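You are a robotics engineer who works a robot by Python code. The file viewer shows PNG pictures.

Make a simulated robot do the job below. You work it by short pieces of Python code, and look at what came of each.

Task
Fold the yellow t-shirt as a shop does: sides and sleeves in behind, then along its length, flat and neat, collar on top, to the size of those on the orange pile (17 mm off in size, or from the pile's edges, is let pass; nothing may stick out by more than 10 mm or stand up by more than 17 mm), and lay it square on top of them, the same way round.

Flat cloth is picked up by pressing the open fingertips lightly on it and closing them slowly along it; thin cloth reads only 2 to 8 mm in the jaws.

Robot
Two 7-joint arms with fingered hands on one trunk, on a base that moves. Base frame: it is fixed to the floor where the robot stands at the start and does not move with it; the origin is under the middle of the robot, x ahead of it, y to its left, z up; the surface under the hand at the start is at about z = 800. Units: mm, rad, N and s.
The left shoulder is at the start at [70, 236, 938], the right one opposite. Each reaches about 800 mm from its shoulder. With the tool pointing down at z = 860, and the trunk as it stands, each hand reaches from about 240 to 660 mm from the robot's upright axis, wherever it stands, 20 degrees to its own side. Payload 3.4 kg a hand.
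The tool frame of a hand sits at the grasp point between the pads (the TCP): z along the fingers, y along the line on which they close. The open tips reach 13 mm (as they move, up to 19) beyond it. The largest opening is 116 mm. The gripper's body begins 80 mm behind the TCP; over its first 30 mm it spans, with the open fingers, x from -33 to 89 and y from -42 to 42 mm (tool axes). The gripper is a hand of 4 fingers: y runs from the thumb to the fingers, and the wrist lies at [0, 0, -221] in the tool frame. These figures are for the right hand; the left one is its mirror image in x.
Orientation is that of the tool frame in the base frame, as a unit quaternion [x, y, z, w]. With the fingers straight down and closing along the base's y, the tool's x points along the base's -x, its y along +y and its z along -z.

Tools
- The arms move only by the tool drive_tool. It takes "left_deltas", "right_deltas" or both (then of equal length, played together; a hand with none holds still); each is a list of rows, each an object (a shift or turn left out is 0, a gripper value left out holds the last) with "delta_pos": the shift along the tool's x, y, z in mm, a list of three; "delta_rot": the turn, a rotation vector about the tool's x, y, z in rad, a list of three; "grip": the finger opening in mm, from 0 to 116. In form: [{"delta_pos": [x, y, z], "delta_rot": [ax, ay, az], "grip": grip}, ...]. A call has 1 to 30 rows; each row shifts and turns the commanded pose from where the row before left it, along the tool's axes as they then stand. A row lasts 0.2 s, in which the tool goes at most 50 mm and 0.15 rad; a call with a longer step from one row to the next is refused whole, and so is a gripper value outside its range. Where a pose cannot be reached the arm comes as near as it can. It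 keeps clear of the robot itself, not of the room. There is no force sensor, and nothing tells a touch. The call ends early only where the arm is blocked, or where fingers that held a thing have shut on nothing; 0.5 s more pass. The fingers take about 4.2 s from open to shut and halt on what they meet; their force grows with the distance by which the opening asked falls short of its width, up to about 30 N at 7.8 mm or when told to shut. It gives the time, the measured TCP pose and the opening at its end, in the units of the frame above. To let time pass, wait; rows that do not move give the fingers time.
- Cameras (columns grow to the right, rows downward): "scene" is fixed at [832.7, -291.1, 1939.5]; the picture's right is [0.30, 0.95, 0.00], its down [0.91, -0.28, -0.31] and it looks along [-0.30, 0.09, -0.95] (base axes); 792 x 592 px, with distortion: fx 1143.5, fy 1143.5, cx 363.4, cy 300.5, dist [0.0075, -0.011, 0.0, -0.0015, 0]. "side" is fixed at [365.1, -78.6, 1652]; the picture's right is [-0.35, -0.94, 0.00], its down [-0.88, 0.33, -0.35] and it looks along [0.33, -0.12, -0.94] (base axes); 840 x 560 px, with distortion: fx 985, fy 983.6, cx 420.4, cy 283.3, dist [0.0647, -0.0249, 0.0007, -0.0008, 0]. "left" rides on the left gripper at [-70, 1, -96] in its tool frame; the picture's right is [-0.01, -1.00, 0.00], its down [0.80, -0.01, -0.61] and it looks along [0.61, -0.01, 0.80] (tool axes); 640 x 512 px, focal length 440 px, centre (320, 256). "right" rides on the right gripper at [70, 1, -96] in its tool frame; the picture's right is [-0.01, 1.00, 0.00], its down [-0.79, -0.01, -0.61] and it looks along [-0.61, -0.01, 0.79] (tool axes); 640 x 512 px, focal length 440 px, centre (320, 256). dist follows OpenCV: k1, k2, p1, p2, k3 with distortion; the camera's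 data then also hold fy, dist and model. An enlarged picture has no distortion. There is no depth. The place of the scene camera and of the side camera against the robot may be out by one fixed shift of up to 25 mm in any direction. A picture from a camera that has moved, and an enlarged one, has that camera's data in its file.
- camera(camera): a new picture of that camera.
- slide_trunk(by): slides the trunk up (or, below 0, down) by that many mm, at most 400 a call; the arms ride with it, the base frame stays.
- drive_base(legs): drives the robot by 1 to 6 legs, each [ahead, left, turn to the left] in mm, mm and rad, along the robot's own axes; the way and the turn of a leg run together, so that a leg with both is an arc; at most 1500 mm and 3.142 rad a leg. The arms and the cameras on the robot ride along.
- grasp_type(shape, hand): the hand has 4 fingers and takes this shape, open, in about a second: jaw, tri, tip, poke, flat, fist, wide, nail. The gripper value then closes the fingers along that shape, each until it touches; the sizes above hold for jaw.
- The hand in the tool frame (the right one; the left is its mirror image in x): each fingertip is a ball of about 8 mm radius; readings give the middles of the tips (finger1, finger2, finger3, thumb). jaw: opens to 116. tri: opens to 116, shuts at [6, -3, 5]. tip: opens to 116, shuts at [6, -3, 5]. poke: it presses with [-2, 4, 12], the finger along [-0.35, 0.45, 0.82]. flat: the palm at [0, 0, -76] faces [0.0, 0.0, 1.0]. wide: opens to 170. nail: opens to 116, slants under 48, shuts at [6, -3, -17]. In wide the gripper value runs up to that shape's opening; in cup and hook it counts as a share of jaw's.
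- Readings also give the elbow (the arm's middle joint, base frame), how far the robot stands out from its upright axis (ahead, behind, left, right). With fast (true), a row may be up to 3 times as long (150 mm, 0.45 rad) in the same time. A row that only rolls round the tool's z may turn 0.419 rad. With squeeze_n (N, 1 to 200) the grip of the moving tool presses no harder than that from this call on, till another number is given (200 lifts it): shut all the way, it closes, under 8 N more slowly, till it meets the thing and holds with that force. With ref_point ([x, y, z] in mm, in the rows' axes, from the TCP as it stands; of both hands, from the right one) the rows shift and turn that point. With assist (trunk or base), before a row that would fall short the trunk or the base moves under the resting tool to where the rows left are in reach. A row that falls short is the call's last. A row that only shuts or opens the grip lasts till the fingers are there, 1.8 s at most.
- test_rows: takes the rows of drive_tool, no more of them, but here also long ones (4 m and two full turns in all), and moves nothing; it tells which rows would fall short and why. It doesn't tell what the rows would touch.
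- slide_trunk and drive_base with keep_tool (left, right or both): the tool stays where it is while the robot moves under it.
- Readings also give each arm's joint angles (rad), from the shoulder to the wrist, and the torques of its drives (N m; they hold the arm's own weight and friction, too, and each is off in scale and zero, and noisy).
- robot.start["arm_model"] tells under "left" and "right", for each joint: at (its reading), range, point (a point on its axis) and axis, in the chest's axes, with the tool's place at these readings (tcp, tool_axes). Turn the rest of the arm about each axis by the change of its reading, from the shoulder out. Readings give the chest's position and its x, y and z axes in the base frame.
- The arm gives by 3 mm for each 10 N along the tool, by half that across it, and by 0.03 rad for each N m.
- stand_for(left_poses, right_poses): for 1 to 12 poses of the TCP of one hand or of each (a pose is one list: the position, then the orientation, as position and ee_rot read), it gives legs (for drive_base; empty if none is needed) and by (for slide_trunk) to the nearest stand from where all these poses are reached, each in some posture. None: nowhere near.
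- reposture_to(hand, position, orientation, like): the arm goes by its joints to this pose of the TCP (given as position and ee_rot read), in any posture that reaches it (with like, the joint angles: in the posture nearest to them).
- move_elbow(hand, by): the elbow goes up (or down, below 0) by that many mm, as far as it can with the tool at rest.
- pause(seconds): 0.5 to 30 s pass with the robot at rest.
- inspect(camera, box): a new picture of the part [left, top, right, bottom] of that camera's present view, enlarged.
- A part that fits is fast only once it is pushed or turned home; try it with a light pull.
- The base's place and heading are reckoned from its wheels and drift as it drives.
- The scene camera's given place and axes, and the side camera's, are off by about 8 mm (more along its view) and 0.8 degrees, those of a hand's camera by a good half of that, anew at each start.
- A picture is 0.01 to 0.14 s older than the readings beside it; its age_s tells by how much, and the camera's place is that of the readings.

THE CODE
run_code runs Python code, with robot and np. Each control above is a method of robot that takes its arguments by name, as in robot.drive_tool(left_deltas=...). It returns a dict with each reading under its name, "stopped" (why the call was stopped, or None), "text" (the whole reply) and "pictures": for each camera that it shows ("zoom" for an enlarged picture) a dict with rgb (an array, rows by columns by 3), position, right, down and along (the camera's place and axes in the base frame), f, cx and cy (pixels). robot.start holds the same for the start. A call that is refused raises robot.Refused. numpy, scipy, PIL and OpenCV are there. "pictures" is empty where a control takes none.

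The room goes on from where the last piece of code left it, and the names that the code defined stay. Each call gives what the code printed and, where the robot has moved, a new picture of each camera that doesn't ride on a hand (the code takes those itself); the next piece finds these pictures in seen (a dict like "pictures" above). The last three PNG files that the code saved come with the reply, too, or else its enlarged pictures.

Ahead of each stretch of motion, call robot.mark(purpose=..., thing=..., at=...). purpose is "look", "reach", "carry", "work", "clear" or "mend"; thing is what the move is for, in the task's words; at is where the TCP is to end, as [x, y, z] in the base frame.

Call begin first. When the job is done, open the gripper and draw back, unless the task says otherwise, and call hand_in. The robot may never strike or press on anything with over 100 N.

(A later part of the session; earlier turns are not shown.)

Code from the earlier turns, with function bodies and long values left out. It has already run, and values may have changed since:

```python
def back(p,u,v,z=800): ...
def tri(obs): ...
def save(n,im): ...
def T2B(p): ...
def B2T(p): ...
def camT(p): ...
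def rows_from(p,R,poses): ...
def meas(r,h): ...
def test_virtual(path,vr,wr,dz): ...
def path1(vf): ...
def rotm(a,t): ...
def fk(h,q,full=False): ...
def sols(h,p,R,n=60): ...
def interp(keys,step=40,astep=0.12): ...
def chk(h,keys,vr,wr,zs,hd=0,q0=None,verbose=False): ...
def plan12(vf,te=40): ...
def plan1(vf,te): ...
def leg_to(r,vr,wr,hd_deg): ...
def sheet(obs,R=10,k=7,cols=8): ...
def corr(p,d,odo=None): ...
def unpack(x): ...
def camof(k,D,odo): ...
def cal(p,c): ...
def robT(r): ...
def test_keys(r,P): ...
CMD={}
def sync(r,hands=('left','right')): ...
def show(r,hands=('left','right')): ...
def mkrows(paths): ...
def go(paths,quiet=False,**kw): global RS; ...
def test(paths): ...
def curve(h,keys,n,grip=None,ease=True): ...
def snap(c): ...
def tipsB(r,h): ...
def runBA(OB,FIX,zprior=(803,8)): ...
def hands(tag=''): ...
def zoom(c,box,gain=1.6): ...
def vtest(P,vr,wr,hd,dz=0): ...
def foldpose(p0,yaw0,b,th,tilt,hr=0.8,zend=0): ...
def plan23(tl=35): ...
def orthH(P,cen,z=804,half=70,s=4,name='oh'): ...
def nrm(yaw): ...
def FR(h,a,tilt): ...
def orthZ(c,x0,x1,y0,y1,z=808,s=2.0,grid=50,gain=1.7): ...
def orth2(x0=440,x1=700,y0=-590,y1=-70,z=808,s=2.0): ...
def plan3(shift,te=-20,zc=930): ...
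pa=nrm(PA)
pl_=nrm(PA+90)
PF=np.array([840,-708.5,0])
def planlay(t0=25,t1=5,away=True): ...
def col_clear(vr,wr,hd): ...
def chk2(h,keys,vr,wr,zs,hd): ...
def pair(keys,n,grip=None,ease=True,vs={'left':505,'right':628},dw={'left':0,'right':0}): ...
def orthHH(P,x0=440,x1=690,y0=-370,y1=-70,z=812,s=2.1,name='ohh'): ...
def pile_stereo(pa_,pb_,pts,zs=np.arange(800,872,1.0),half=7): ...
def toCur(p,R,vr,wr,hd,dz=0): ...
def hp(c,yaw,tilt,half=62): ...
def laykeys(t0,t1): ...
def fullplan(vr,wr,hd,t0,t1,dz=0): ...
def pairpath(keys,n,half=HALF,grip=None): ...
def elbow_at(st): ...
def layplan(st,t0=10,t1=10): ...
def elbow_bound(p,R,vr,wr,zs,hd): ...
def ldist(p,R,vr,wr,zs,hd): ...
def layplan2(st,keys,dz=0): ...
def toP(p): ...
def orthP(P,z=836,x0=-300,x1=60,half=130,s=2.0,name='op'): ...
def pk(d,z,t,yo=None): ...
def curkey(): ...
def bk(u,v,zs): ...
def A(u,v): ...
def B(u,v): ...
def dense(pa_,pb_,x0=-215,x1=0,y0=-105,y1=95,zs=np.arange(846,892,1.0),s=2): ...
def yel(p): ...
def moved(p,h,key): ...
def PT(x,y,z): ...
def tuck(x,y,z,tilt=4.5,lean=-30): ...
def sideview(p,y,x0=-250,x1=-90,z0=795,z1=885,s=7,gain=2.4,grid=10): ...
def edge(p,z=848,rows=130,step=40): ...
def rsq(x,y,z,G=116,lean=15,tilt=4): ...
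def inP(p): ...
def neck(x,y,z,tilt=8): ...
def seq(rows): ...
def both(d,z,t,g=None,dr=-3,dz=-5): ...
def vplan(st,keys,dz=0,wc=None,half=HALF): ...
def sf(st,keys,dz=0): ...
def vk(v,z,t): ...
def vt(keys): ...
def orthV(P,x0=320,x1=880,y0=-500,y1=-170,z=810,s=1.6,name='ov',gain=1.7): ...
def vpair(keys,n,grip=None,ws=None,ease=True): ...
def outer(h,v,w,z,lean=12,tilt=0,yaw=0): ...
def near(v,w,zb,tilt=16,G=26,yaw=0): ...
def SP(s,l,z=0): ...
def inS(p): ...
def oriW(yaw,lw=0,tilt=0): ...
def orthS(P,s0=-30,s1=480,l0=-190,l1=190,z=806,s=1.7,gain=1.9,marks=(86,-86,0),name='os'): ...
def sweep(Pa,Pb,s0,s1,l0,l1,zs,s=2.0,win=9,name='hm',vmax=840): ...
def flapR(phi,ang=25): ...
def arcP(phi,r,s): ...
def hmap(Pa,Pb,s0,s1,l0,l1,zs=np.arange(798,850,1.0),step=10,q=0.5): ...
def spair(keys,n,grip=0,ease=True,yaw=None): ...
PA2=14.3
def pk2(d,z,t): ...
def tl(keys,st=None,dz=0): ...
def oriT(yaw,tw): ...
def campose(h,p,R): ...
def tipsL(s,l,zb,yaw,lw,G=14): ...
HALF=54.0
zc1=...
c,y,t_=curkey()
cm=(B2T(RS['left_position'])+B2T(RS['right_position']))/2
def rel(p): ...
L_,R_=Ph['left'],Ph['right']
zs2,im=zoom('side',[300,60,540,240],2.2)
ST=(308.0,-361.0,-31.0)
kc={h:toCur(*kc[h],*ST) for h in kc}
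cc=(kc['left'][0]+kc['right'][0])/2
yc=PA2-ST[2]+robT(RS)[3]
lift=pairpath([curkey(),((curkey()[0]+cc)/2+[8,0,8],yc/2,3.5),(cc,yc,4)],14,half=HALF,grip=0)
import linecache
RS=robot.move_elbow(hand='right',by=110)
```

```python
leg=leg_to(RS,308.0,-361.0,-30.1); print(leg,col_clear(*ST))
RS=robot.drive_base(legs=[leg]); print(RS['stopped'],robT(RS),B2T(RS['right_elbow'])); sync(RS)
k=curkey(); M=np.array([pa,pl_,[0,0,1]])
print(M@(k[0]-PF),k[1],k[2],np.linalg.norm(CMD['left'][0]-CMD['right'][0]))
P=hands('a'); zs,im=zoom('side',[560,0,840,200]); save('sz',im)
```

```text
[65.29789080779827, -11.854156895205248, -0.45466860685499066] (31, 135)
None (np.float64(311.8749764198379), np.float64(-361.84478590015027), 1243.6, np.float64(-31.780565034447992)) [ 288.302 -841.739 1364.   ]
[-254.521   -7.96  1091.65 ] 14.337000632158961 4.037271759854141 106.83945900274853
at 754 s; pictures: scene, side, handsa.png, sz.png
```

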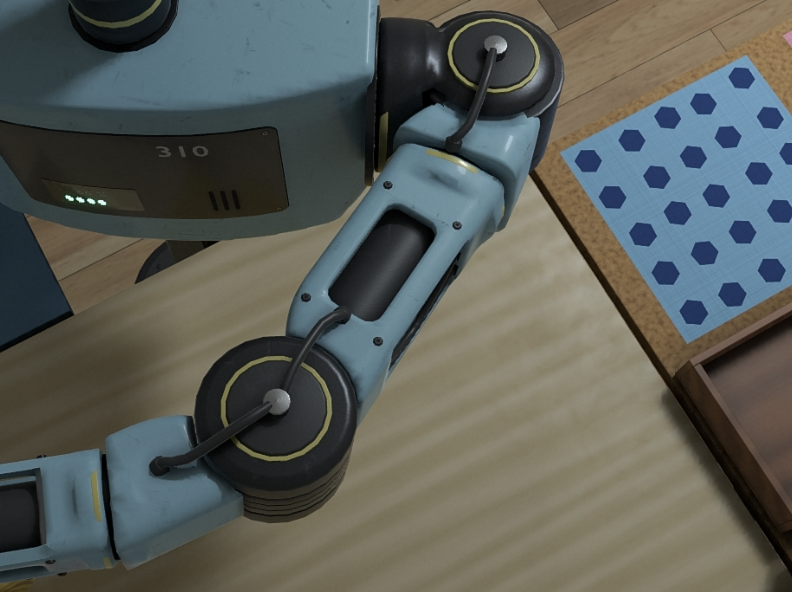

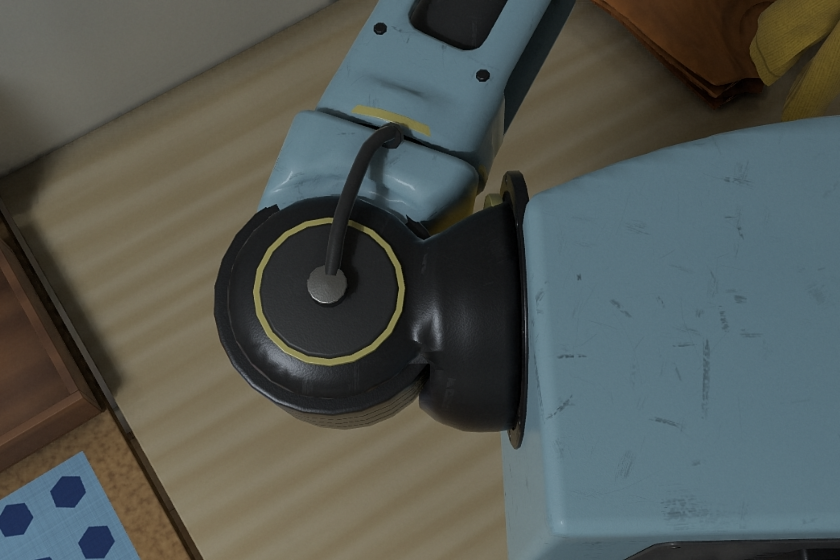

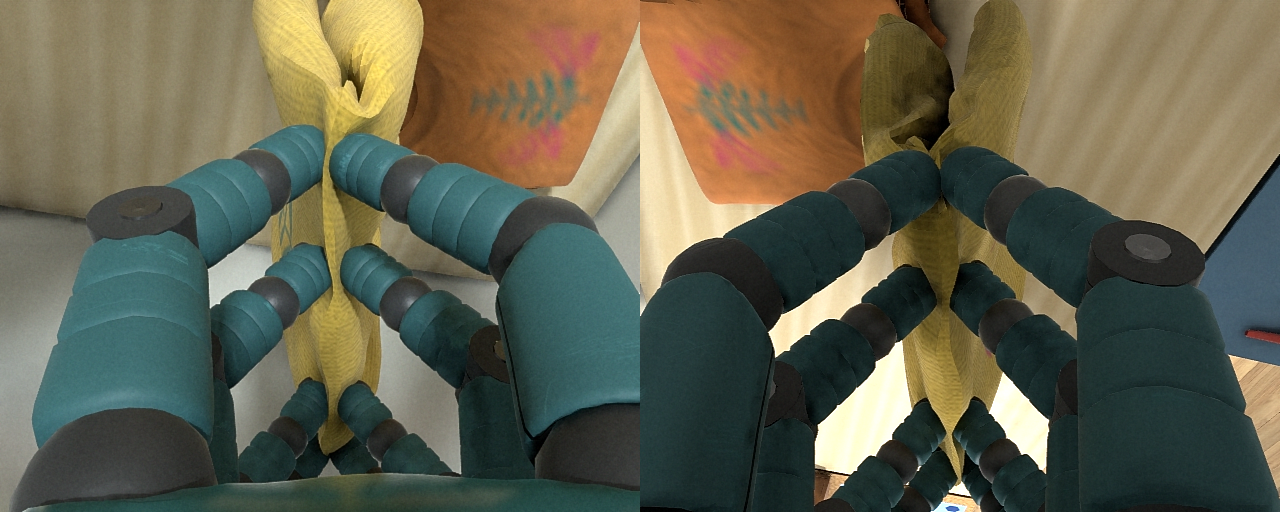

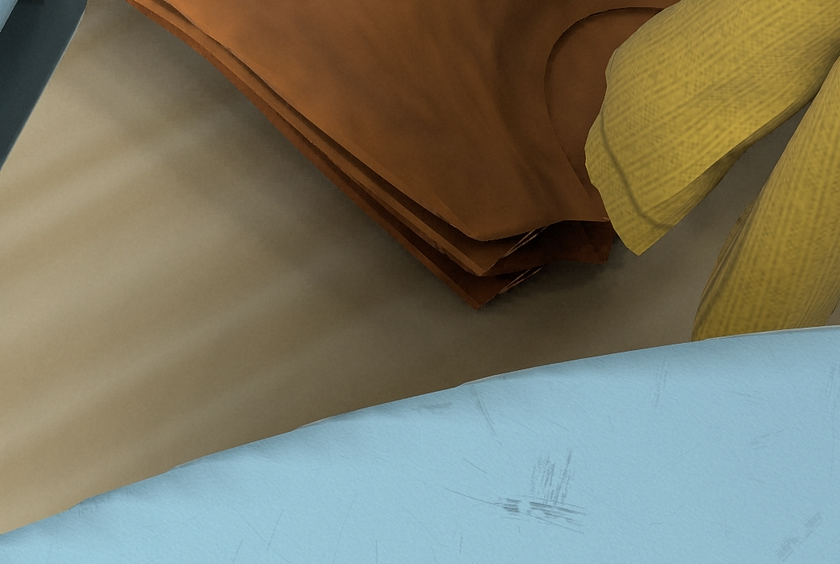

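```python
orthP([P['left'],P['right']],z=838,x0=-300,x1=40,half=130,s=2.2)
for h in ('left','right'): print(h, toP(P[h])['position'], toP(P[h])['along'])
```

```text
left [-270.783  110.459 1189.958] [ 0.072 -0.607 -0.791]
right [-264.984 -133.696 1183.172] [ 0.048  0.618 -0.785]
at 754 s; pictures: op.png
```

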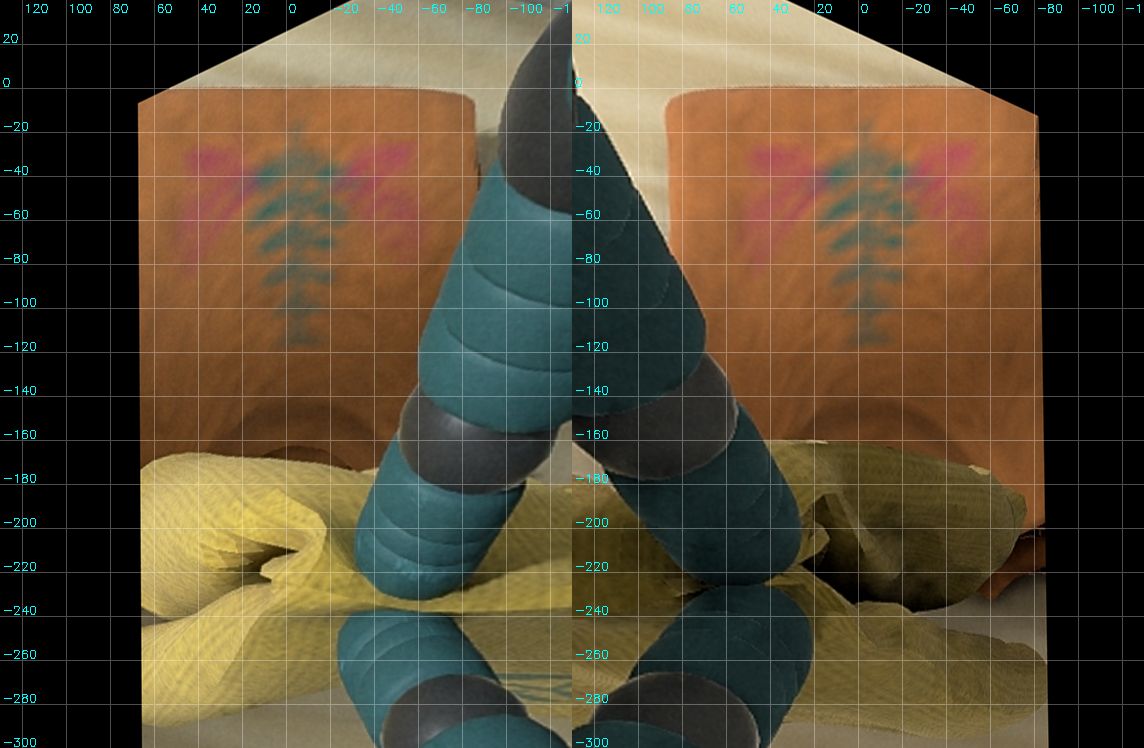

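```python
keys=[curkey(),pk2(-243,1036,4)]
pp=pairpath(keys,6,half=HALF)
full=pairpath([curkey(),pk2(-245,1030,4),pk2(-190,1022,7),pk2(-108,995,11),pk2(-58,950,15),pk2(-36,910,18),pk2(-30,888,19),pk2(-10,886,19)],28,half=HALF)
print(test(full))
go(pp); print(B2T(RS['right_elbow']))
P=hands('a'); zs,im=zoom('side',[600,0,840,160]); save('sz',im)
```

```text
every row is in reach
left t 756.8 pos [ 591.8 -721.  1035.1] err [-0.3 -1.  -0.9] rot [-0.    -0.001 -0.   ] gap 0.0
    tips [[-19.1, 10.1, 5.5], [18.6, 8.8, 4.7], [19.0, -6.6, 3.9], [-17.3, -3.7, 4.7]] q [1.62, -0.33, -1.58, 1.02, -1.58, 1.61, 2.15] tq [12.73, -0.35, 5.19, -0.04, -0.08, 0.2, -0.07]
right t 756.8 pos [ 619.5 -825.7 1034.8] err [ 0.8 -1.1 -1.2] rot [ 0.002 -0.001 -0.002] gap 0.0
    tips [[19.2, 9.2, 6.0], [-18.7, 7.8, 5.9], [-18.3, -7.4, 3.9], [17.6, -6.6, 5.2]] q [2.09, 0.83, -2.2, 1.71, -1.25, 1.23, -0.07] tq [11.12, -1.91, 6.02, -1.75, -0.17, -0.24, 0.16]
[ 306.352 -852.839 1329.   ]
at 758 s; pictures: scene, side, handsa.png, sz.png
```

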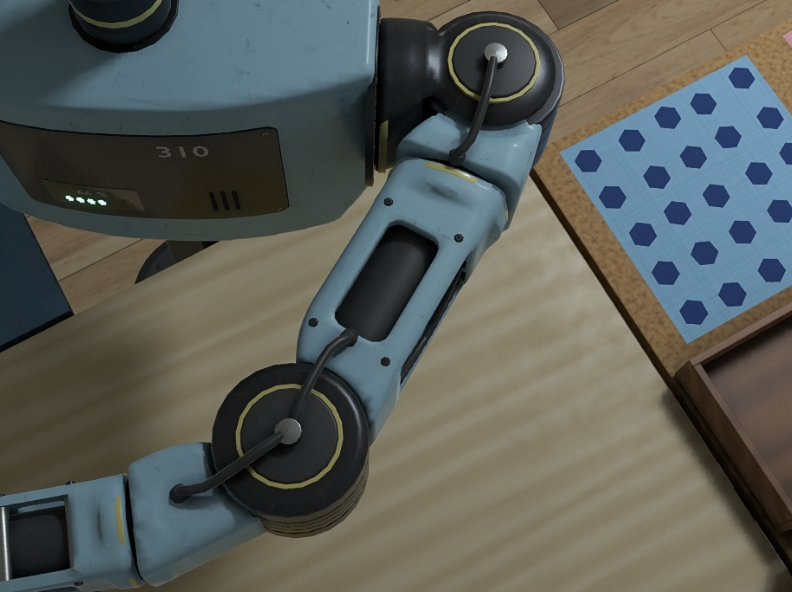

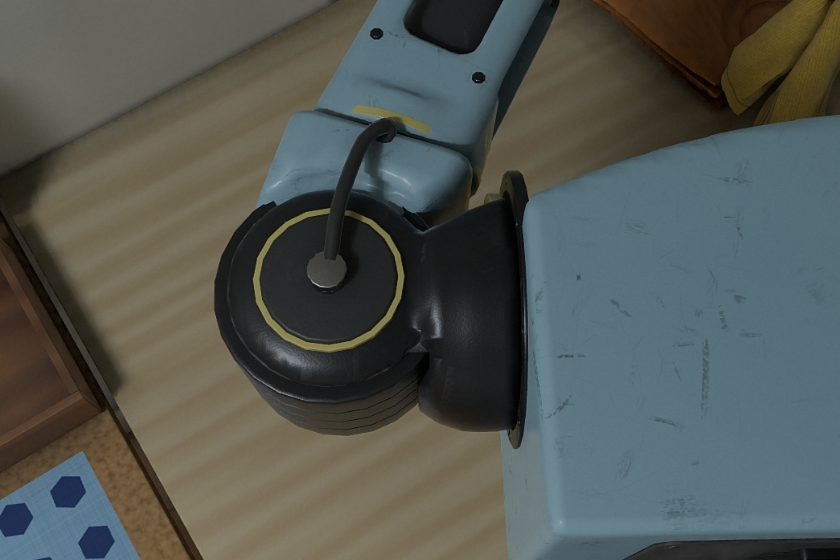

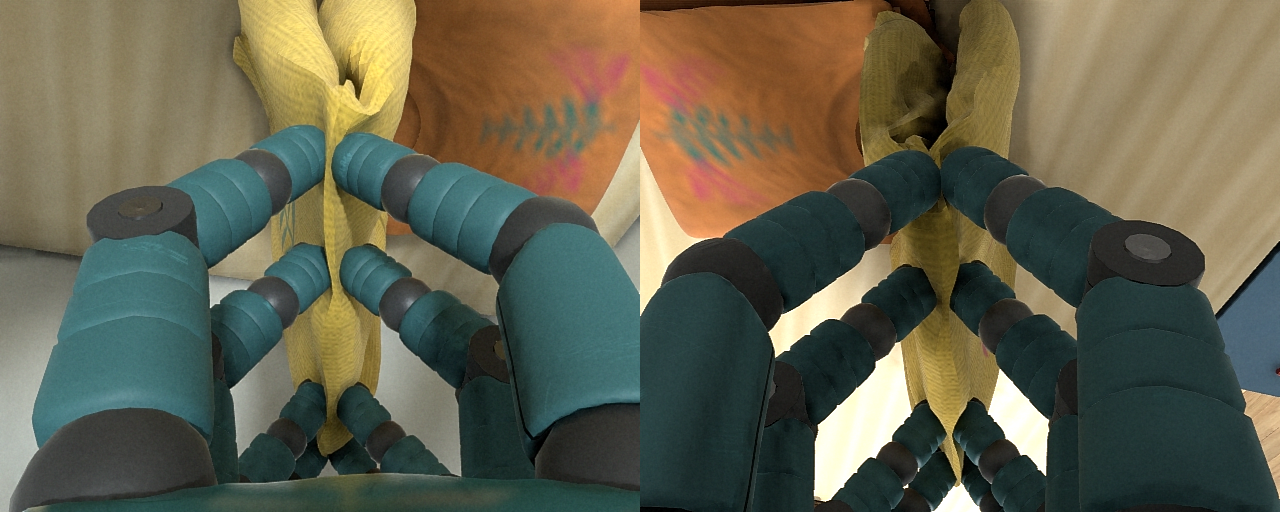

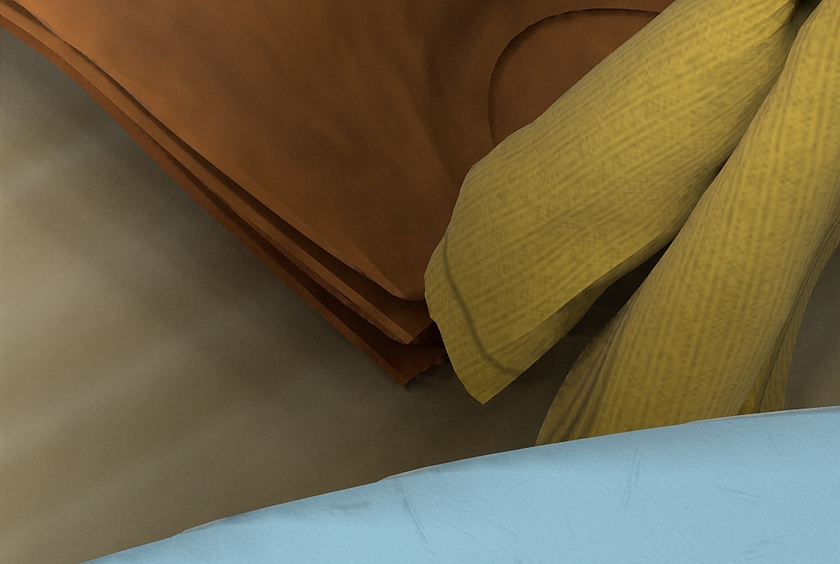

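```python
q=toP(zs)
for z in (835,845,855,865):
    print(z,[np.round(back(q,u,v,z)[:2]).tolist() for u,v in [(482,403),(426,275),(465,178),(540,440)]])
print('orange shoulder',np.round(back(q,420,298,833)), np.round(back(q,405,345,822)),np.round(back(q,405,386,810)))
orthP([P['left'],P['right']],z=845,x0=-320,x1=-100,half=130,s=2.6)
```

```text
835 [[-223.0, 96.0], [-187.0, 75.0], [-175.0, 42.0], [-241.0, 94.0]]
845 [[-225.0, 102.0], [-189.0, 82.0], [-177.0, 50.0], [-243.0, 100.0]]
855 [[-226.0, 109.0], [-191.0, 89.0], [-180.0, 57.0], [-244.0, 107.0]]
865 [[-228.0, 116.0], [-193.0, 96.0], [-182.0, 65.0], [-245.0, 114.0]]
orange shoulder [-190.   80.  833.] [-195.   87.  822.] [-201.   90.  810.]
at 758 s; pictures: op.png
```

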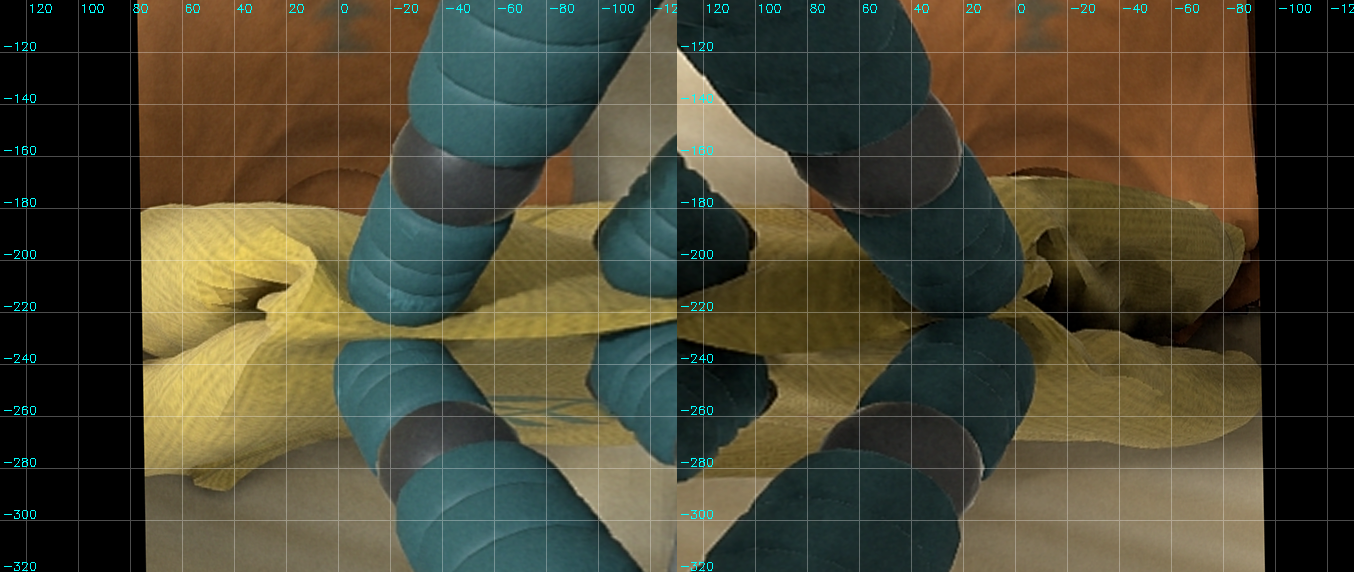

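```python
z0,_=zoom('side',[560,0,840,200]); q0=dict(toP(z0)); q0['position']=q0['position']+np.array([11.5,-0.5,-56.6])
for a,b in [((640,254),(482,403)),((586,150),(426,275)),((608,65),(465,178))]:
    print(tri([(q0,)+a,(q,)+b]))
zl,iml=zoom('left',[200,0,460,208],1.3); zr,imr=zoom('right',[180,0,440,208],2.2); save('hz',np.hstack([iml,imr]))
```

```text
(array([-241.395,  168.754,  943.358]), [1.6533880245850323, 1.6533880245848833])
(array([-202.455,  122.54 ,  903.147]), [1.8149988236280008, 1.8149988236280046])
(array([-181.607,   62.679,  862.417]), [0.43864992099215544, 0.43864992099216427])
at 759 s; pictures: hz.png
```

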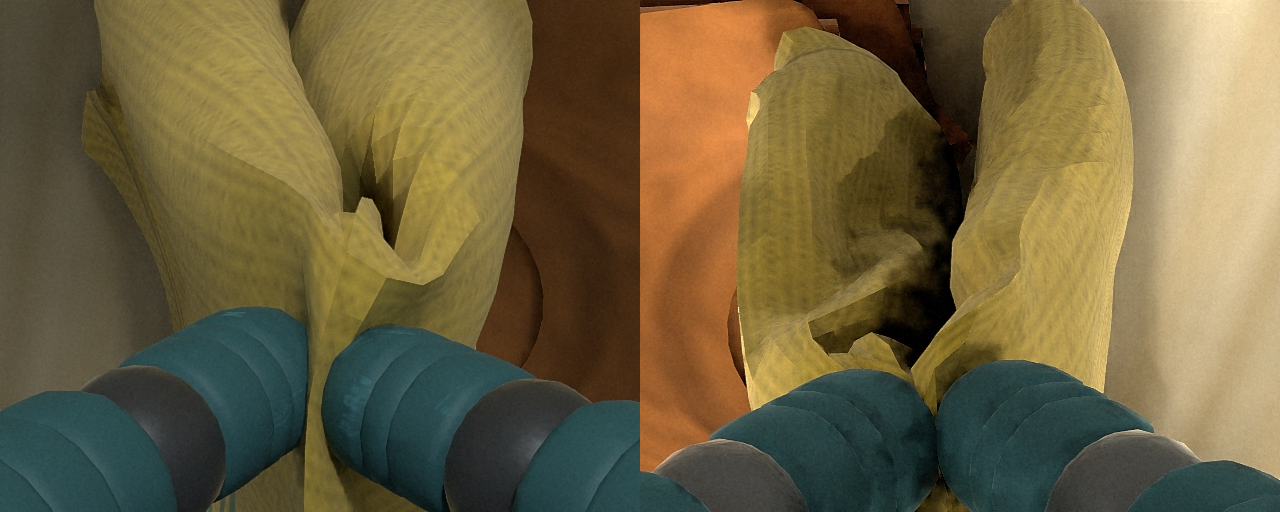

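```python
S=snap('side')
def inHand(pic,c,yaw):
    Mh=np.array([nrm(yaw),nrm(yaw+90),[0,0,1]]); d=dict(pic); d['position']=Mh@(np.array(pic['position'])-c)
    for k_ in ('right','down','along'): d[k_]=Mh@np.array(pic[k_])
    return d
cA=(np.array([658.3,-526,1091.])+[729.8,-606.4,1091.3])/2; yA=np.degrees(np.arctan2(80.4,-71.5))-90
cB=PF+pa*-254.5+pl_*-7.96+[0,0,1091.65]
A=inHand(S,cA,yA); B=inHand(z0,cB,14.34); C=inHand(zs,(B2T(RS['left_position'])+B2T(RS['right_position']))/2,14.6)
for a in [(572,121),(579,115),(556,121),(543,113)]:
    print(a,tri([(A,)+a,(B,640,254)]))
for z in (-175,-185,-195,-205,-215): print(z,back(B,640,254,z).round(),back(C,482,403,z).round(),back(B,586,150,z).round(),back(C,426,275,z).round())
```

```text
(572, 121) (array([  19.277,   42.485, -262.892]), [11.15011169360387, 11.150111693603835])
(579, 115) (array([  16.351,   45.159, -252.6  ]), [15.39026540463386, 15.390265404633844])
(556, 121) (array([  31.137,    1.087, -328.833]), [4.706997456151057, 4.706997456151199])
(543, 113) (array([  46.596,  -67.969, -428.635]), [0.7396342451271338, 0.7396342451271732])
-175 [  14.  117. -175.] [  19.  122. -175.] [  49.   98. -175.] [  53.  100. -175.]
-185 [  16.  110. -185.] [  20.  115. -185.] [  51.   91. -185.] [  55.   93. -185.]
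-195 [  17.  103. -195.] [  22.  108. -195.] [  52.   83. -195.] [  57.   86. -195.]
-205 [  18.   95. -205.] [  23.  101. -205.] [  54.   76. -205.] [  59.   79. -205.]
-215 [  19.   88. -215.] [  24.   95. -215.] [  56.   68. -215.] [  61.   72. -215.]
at 759 s; pictures: none, as the robot has not moved
```

```python
ks=sorted([k_ for k_ in linecache.cache if k_.startswith('code')],key=lambda s:int(''.join(ch for ch in s if ch.isdigit()) or 0))
def g_(p,g=2.2): return np.clip(p['rgb'].astype(float)*g,0,255).astype(np.uint8)
save('o1',g_(zs2)); save('o2',g_(zc1)); save('o3',np.hstack([g_(L_,1.5),g_(R_,1.5)]))
print(cm,y)
```

```text
[ 696.282 -377.648 1062.35 ] -0.799999999999983
at 759 s; pictures: o1.png, o2.png, o3.png
```

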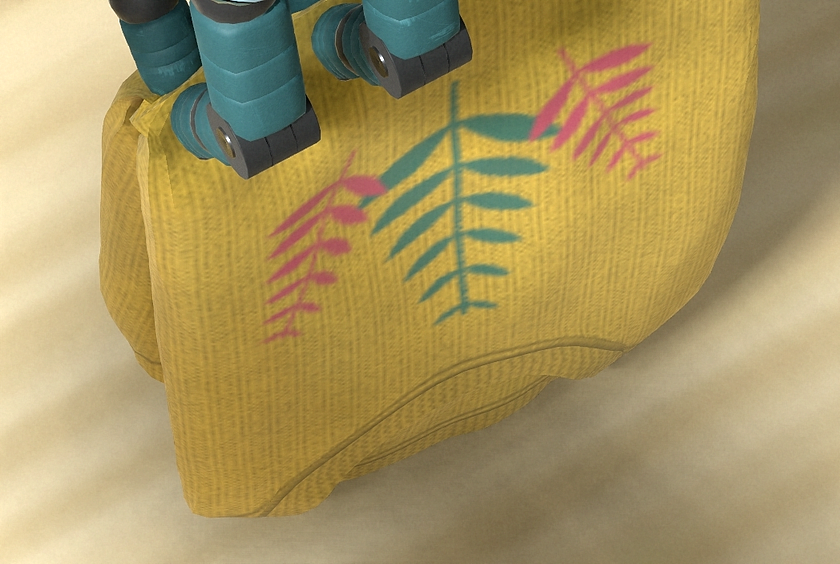

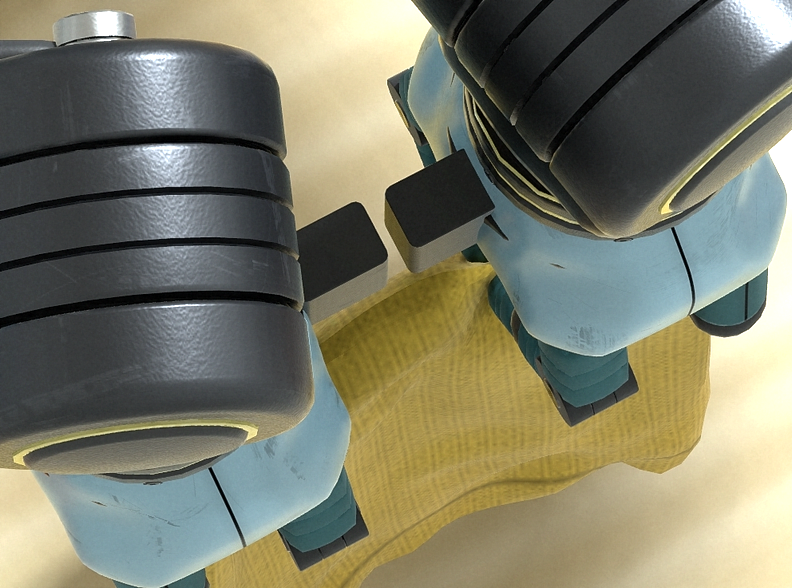

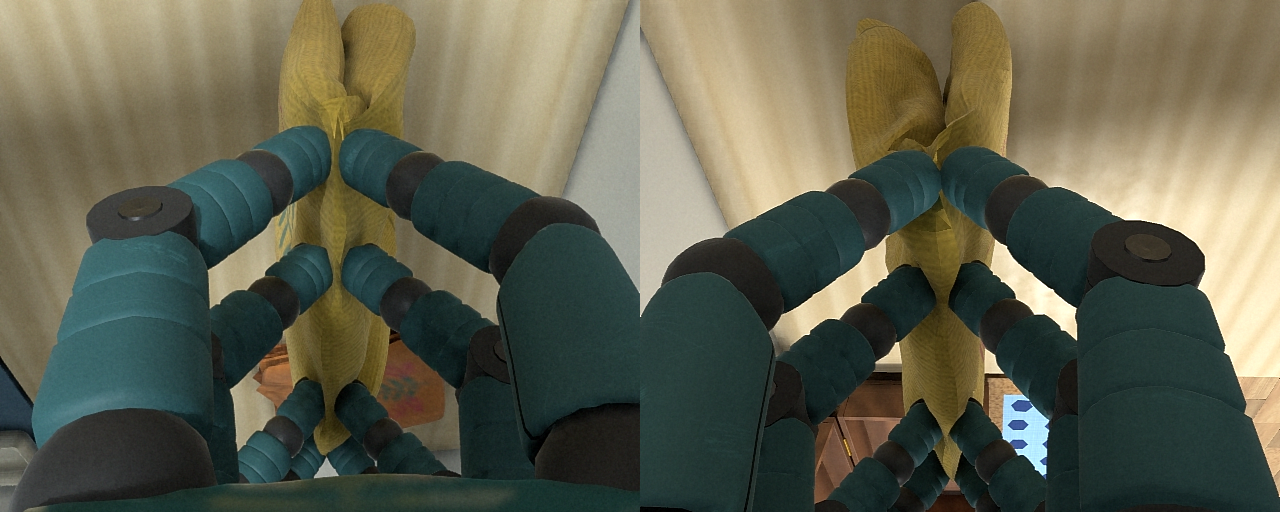

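```python
ql=toP(zl); qr=toP(zr)
for z in (803,815,830): print(z,'collar tip L',back(ql,92,92,z).round(),back(ql,85,150,z).round(),'R chest',back(qr,1040-640,0,z).round(),'R hem',back(qr,800-640,28,z).round())
zl2,il2=zoom('left',[190,0,450,400],1.4); zr2,ir2=zoom('right',[190,0,450,400],2.4)
save('hz',np.hstack([il2,ir2]))
zs3,im=zoom('side',[700,0,840,140],2.2); save('sz',im)
```

```text
803 collar tip L [-288.   47.  803.] [-292.   32.  803.] R chest [-247.  -89.  803.] R hem [-183.  -81.  803.]
815 collar tip L [-287.   49.  815.] [-291.   34.  815.] R chest [-247.  -90.  815.] R hem [-186.  -83.  815.]
830 collar tip L [-286.   52.  830.] [-289.   38.  830.] R chest [-248.  -92.  830.] R hem [-189.  -85.  830.]
at 759 s; pictures: hz.png, sz.png
```

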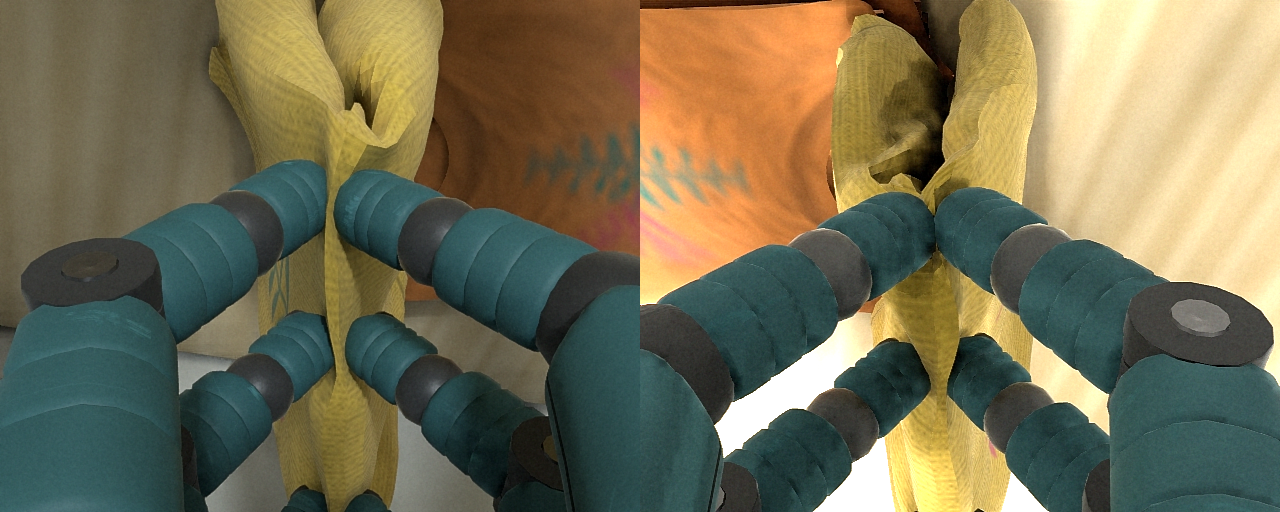

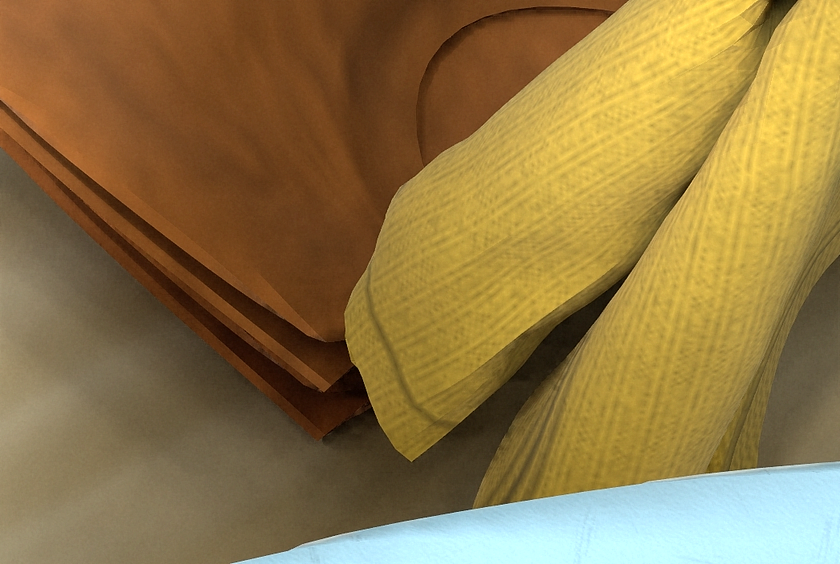

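```python
def pq(d,z,t,y): return pk(d,z,t,yo=y)
pp=pairpath([curkey(),pq(-252,1031,4,-13),pq(-255,1017,4,-15.5),pq(-252,1004,4,-15.5)],7,half=HALF)
go(pp); print(B2T(RS['right_elbow']))
P=hands('a'); zs,im=zoom('side',[640,0,840,140],2.0); save('sz',im)
```

```text
left t 760.5 pos [ 585.1 -729.7 1003.2] err [ 0.2 -0.9 -0.8] rot [-0.    -0.001 -0.   ] gap 0.0
    tips [[-19.1, 10.1, 5.5], [18.6, 8.8, 4.7], [19.0, -6.6, 3.9], [-17.7, -4.1, 1.9]] q [1.56, -0.38, -1.63, 0.95, -1.61, 1.56, 2.13] tq [12.03, -0.18, 5.0, 0.08, -0.16, 0.11, 0.01]
right t 760.5 pos [ 611.6 -834.4 1003.1] err [ 0.  -1.  -0.9] rot [ 0.002 -0.001 -0.002] gap 0.0
    tips [[19.2, 9.2, 6.0], [-18.7, 7.8, 5.9], [-18.3, -7.4, 3.9], [17.6, -6.6, 5.2]] q [1.99, 0.87, -2.17, 1.72, -1.33, 1.2, -0.07] tq [10.34, -1.77, 6.1, -1.29, -0.13, -0.23, 0.1]
[ 301.716 -860.016 1308.   ]
at 761 s; pictures: scene, side, handsa.png, sz.png
```

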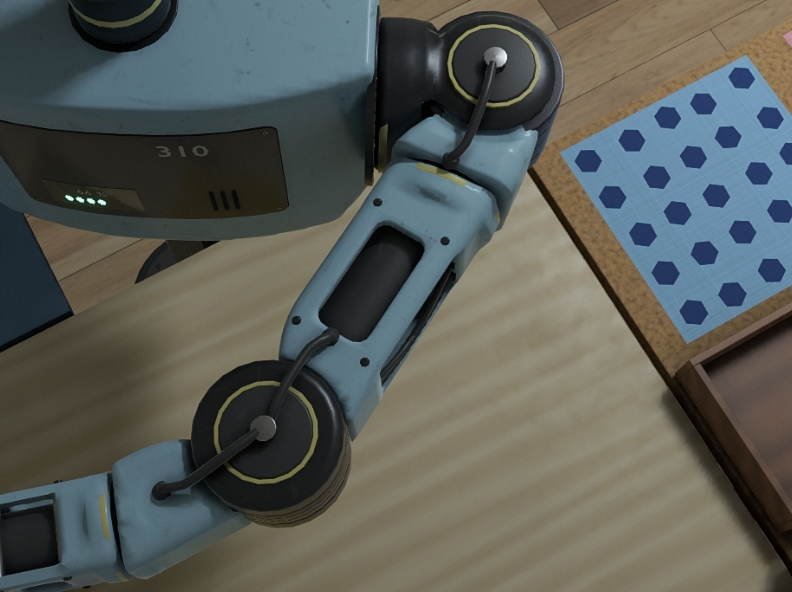

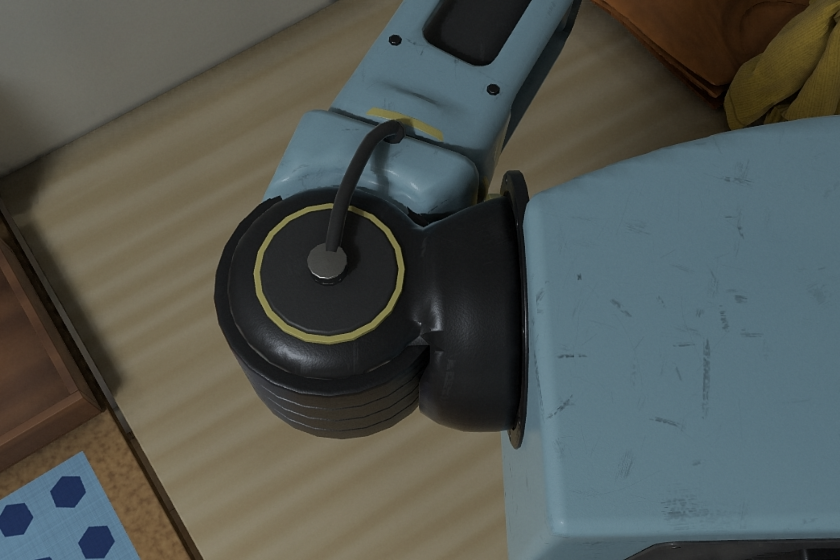

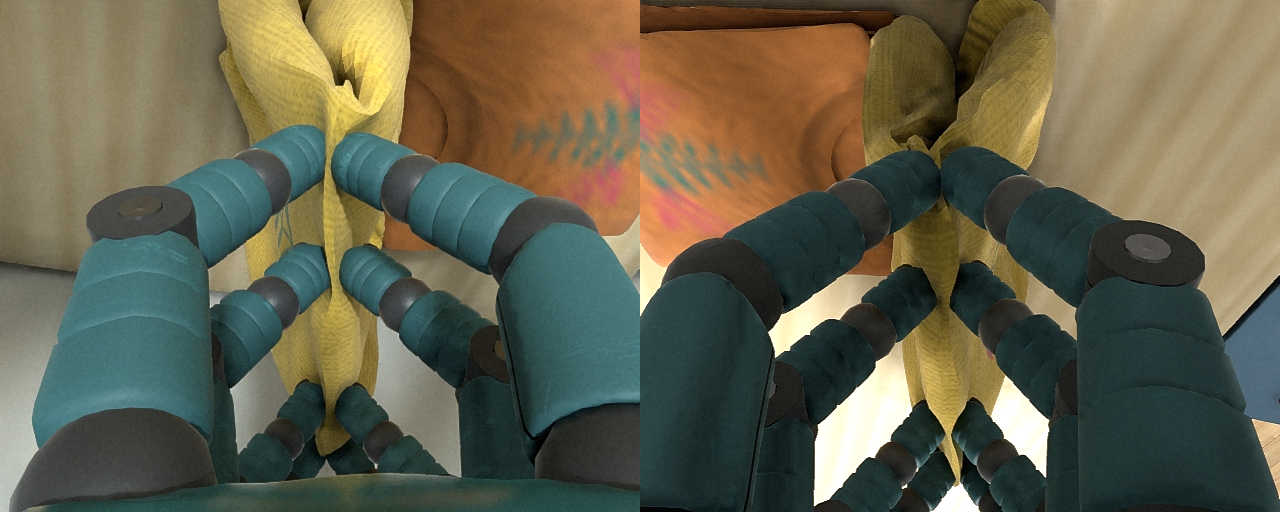

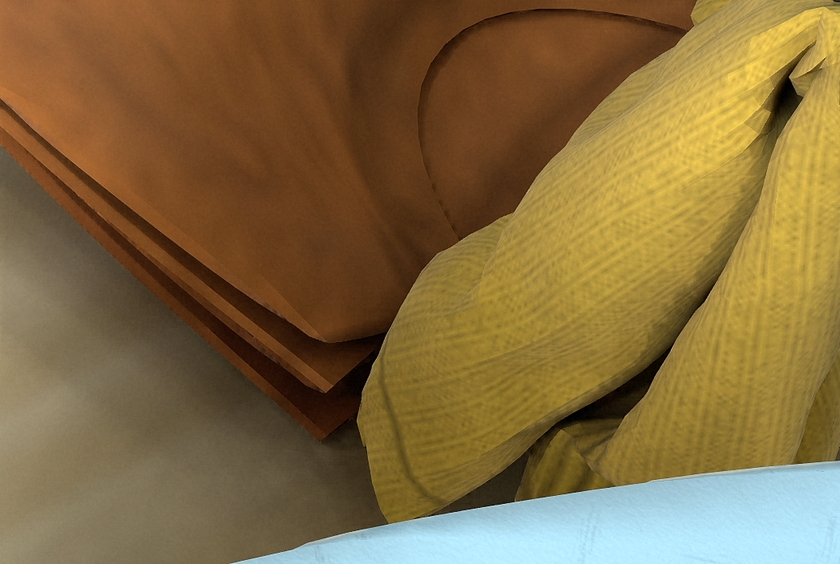

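```python
q=toP(zs); print([back(q,388,522,z).round() for z in (803,810,820)],back(q,440,252,833).round(),back(q,510,215,833).round())
pp=pairpath([curkey(),pq(-222,1007,5,-15.5),pq(-185,1006,7,-15),pq(-140,997,9,-14)],9,half=HALF)
go(pp); print(B2T(RS['right_elbow']))
P=hands('a'); zs,im=zoom('side',[640,0,840,140],2.0); save('sz',im)
```

```text
[array([-225.,   92.,  803.]), array([-226.,   96.,  810.]), array([-227.,  103.,  820.])] [-192.   44.  833.] [-198.   24.  833.]
left t 763.2 pos [ 694.2 -703.3  996.7] err [ 0.6 -1.6 -0.3] rot [ 0.002  0.001 -0.   ] gap 0.0
    tips [[-19.1, 10.1, 5.5], [18.6, 8.8, 4.7], [19.0, -6.6, 3.9], [-17.7, -4.1, 1.9]] q [1.57, -0.21, -1.68, 0.95, -1.65, 1.54, 1.97] tq [13.52, -0.46, 4.54, -1.23, -0.32, 0.19, -0.01]
right t 763.2 pos [ 720.9 -807.8  996.5] err [ 0.6 -1.4 -0.5] rot [ 0.002 -0.002  0.004] gap 0.0
    tips [[19.2, 9.2, 6.0], [-18.7, 7.8, 5.9], [-18.3, -7.4, 3.9], [17.6, -6.6, 5.2]] q [1.82, 0.55, -2.05, 1.34, -1.26, 1.14, -0.12] tq [13.14, -0.31, 6.02, -2.08, -0.06, -0.3, 0.11]
[ 389.554 -827.993 1292.   ]
at 763 s; pictures: scene, side, handsa.png, sz.png
```

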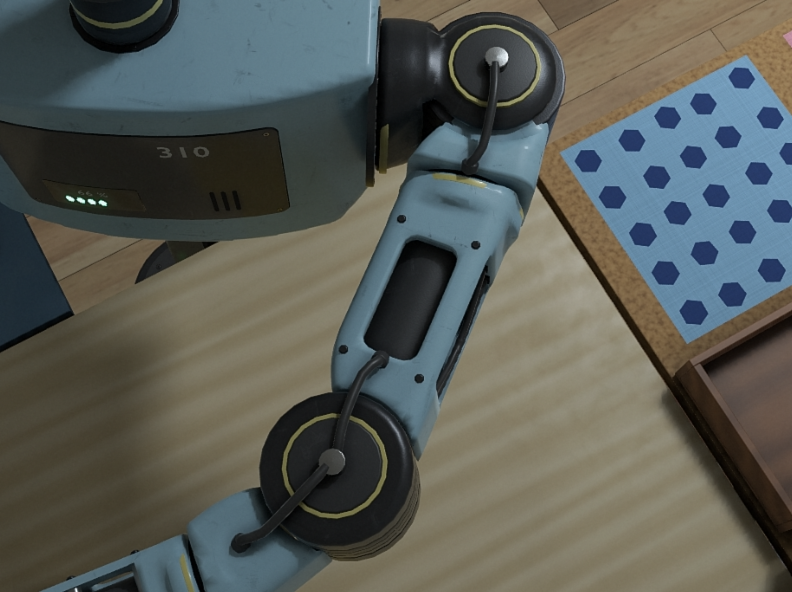

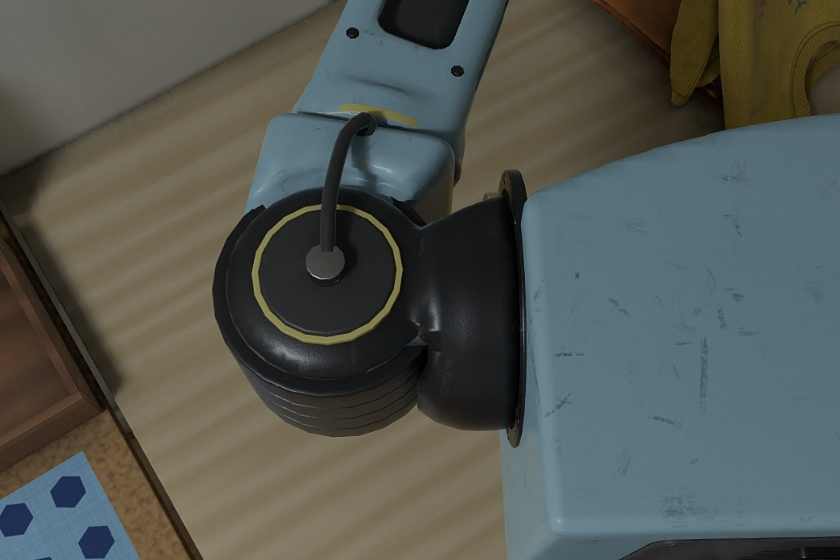

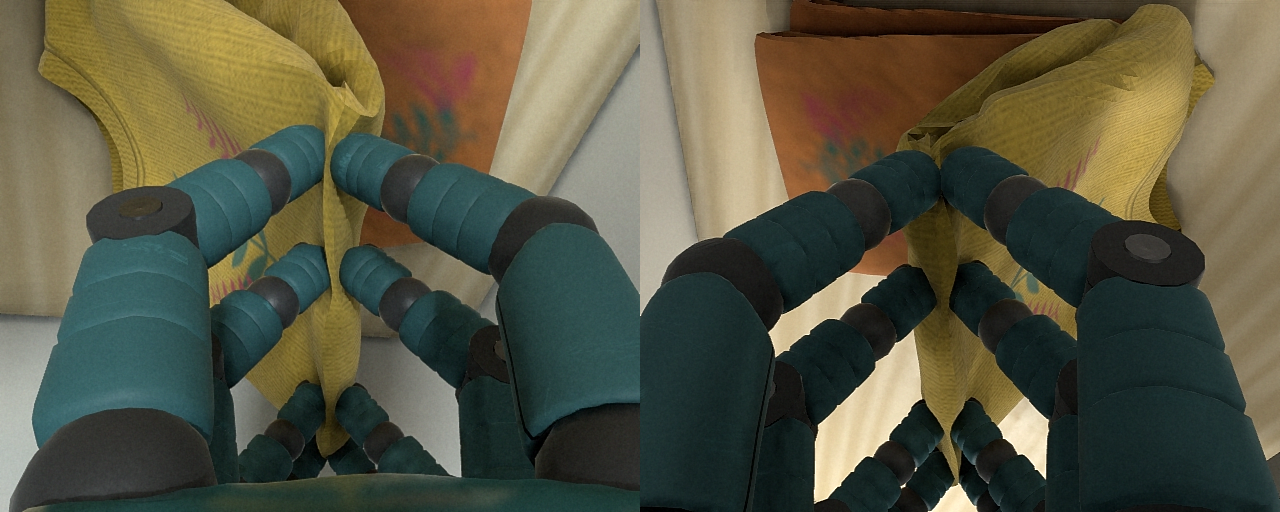

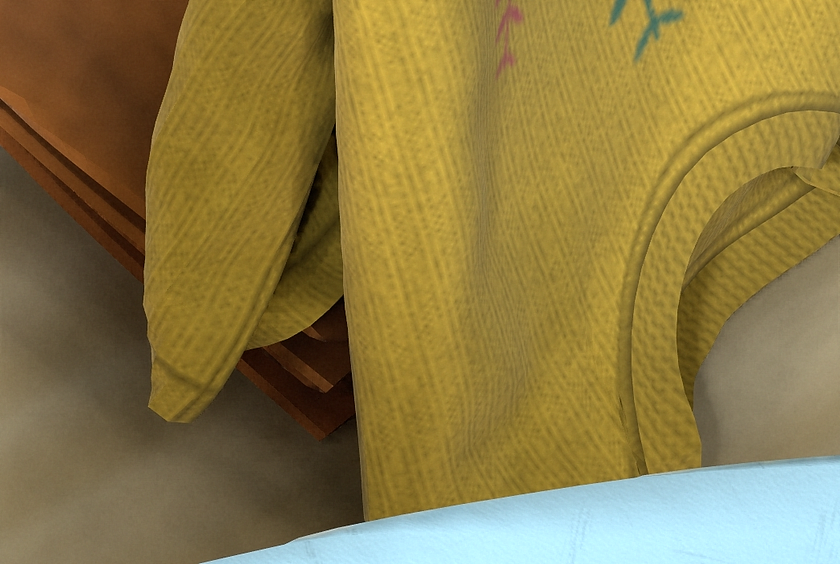

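```python
q=toP(zs)
for z in (803,815,830,845): print(z,[back(q,u,v,z)[:2].round().tolist() for u,v in ((150,405),(187,422),(145,280),(245,350),(342,297),(366,520),(700,462))])
zl2,il2=zoom('left',[120,0,440,256],1.5); zr2,ir2=zoom('right',[260,0,600,272],2.0)
save('hz',np.hstack([il2,ir2]))
zs4,im=zoom('side',[640,0,760,120],2.4); save('sz',im)
orthP([P['left'],P['right']],z=835,x0=-330,x1=-80,half=130,s=2.6)
```

```text
803 [[-163.0, 107.0], [-172.0, 104.0], [-139.0, 80.0], [-169.0, 78.0], [-177.0, 50.0], [-221.0, 95.0], [-269.0, 25.0]]
815 [[-165.0, 115.0], [-175.0, 112.0], [-142.0, 88.0], [-172.0, 86.0], [-179.0, 58.0], [-223.0, 103.0], [-270.0, 34.0]]
830 [[-169.0, 124.0], [-178.0, 122.0], [-145.0, 98.0], [-175.0, 96.0], [-182.0, 68.0], [-225.0, 113.0], [-272.0, 45.0]]
845 [[-172.0, 134.0], [-181.0, 131.0], [-149.0, 108.0], [-178.0, 106.0], [-185.0, 79.0], [-227.0, 122.0], [-273.0, 55.0]]
at 763 s; pictures: hz.png, sz.png, op.png
```

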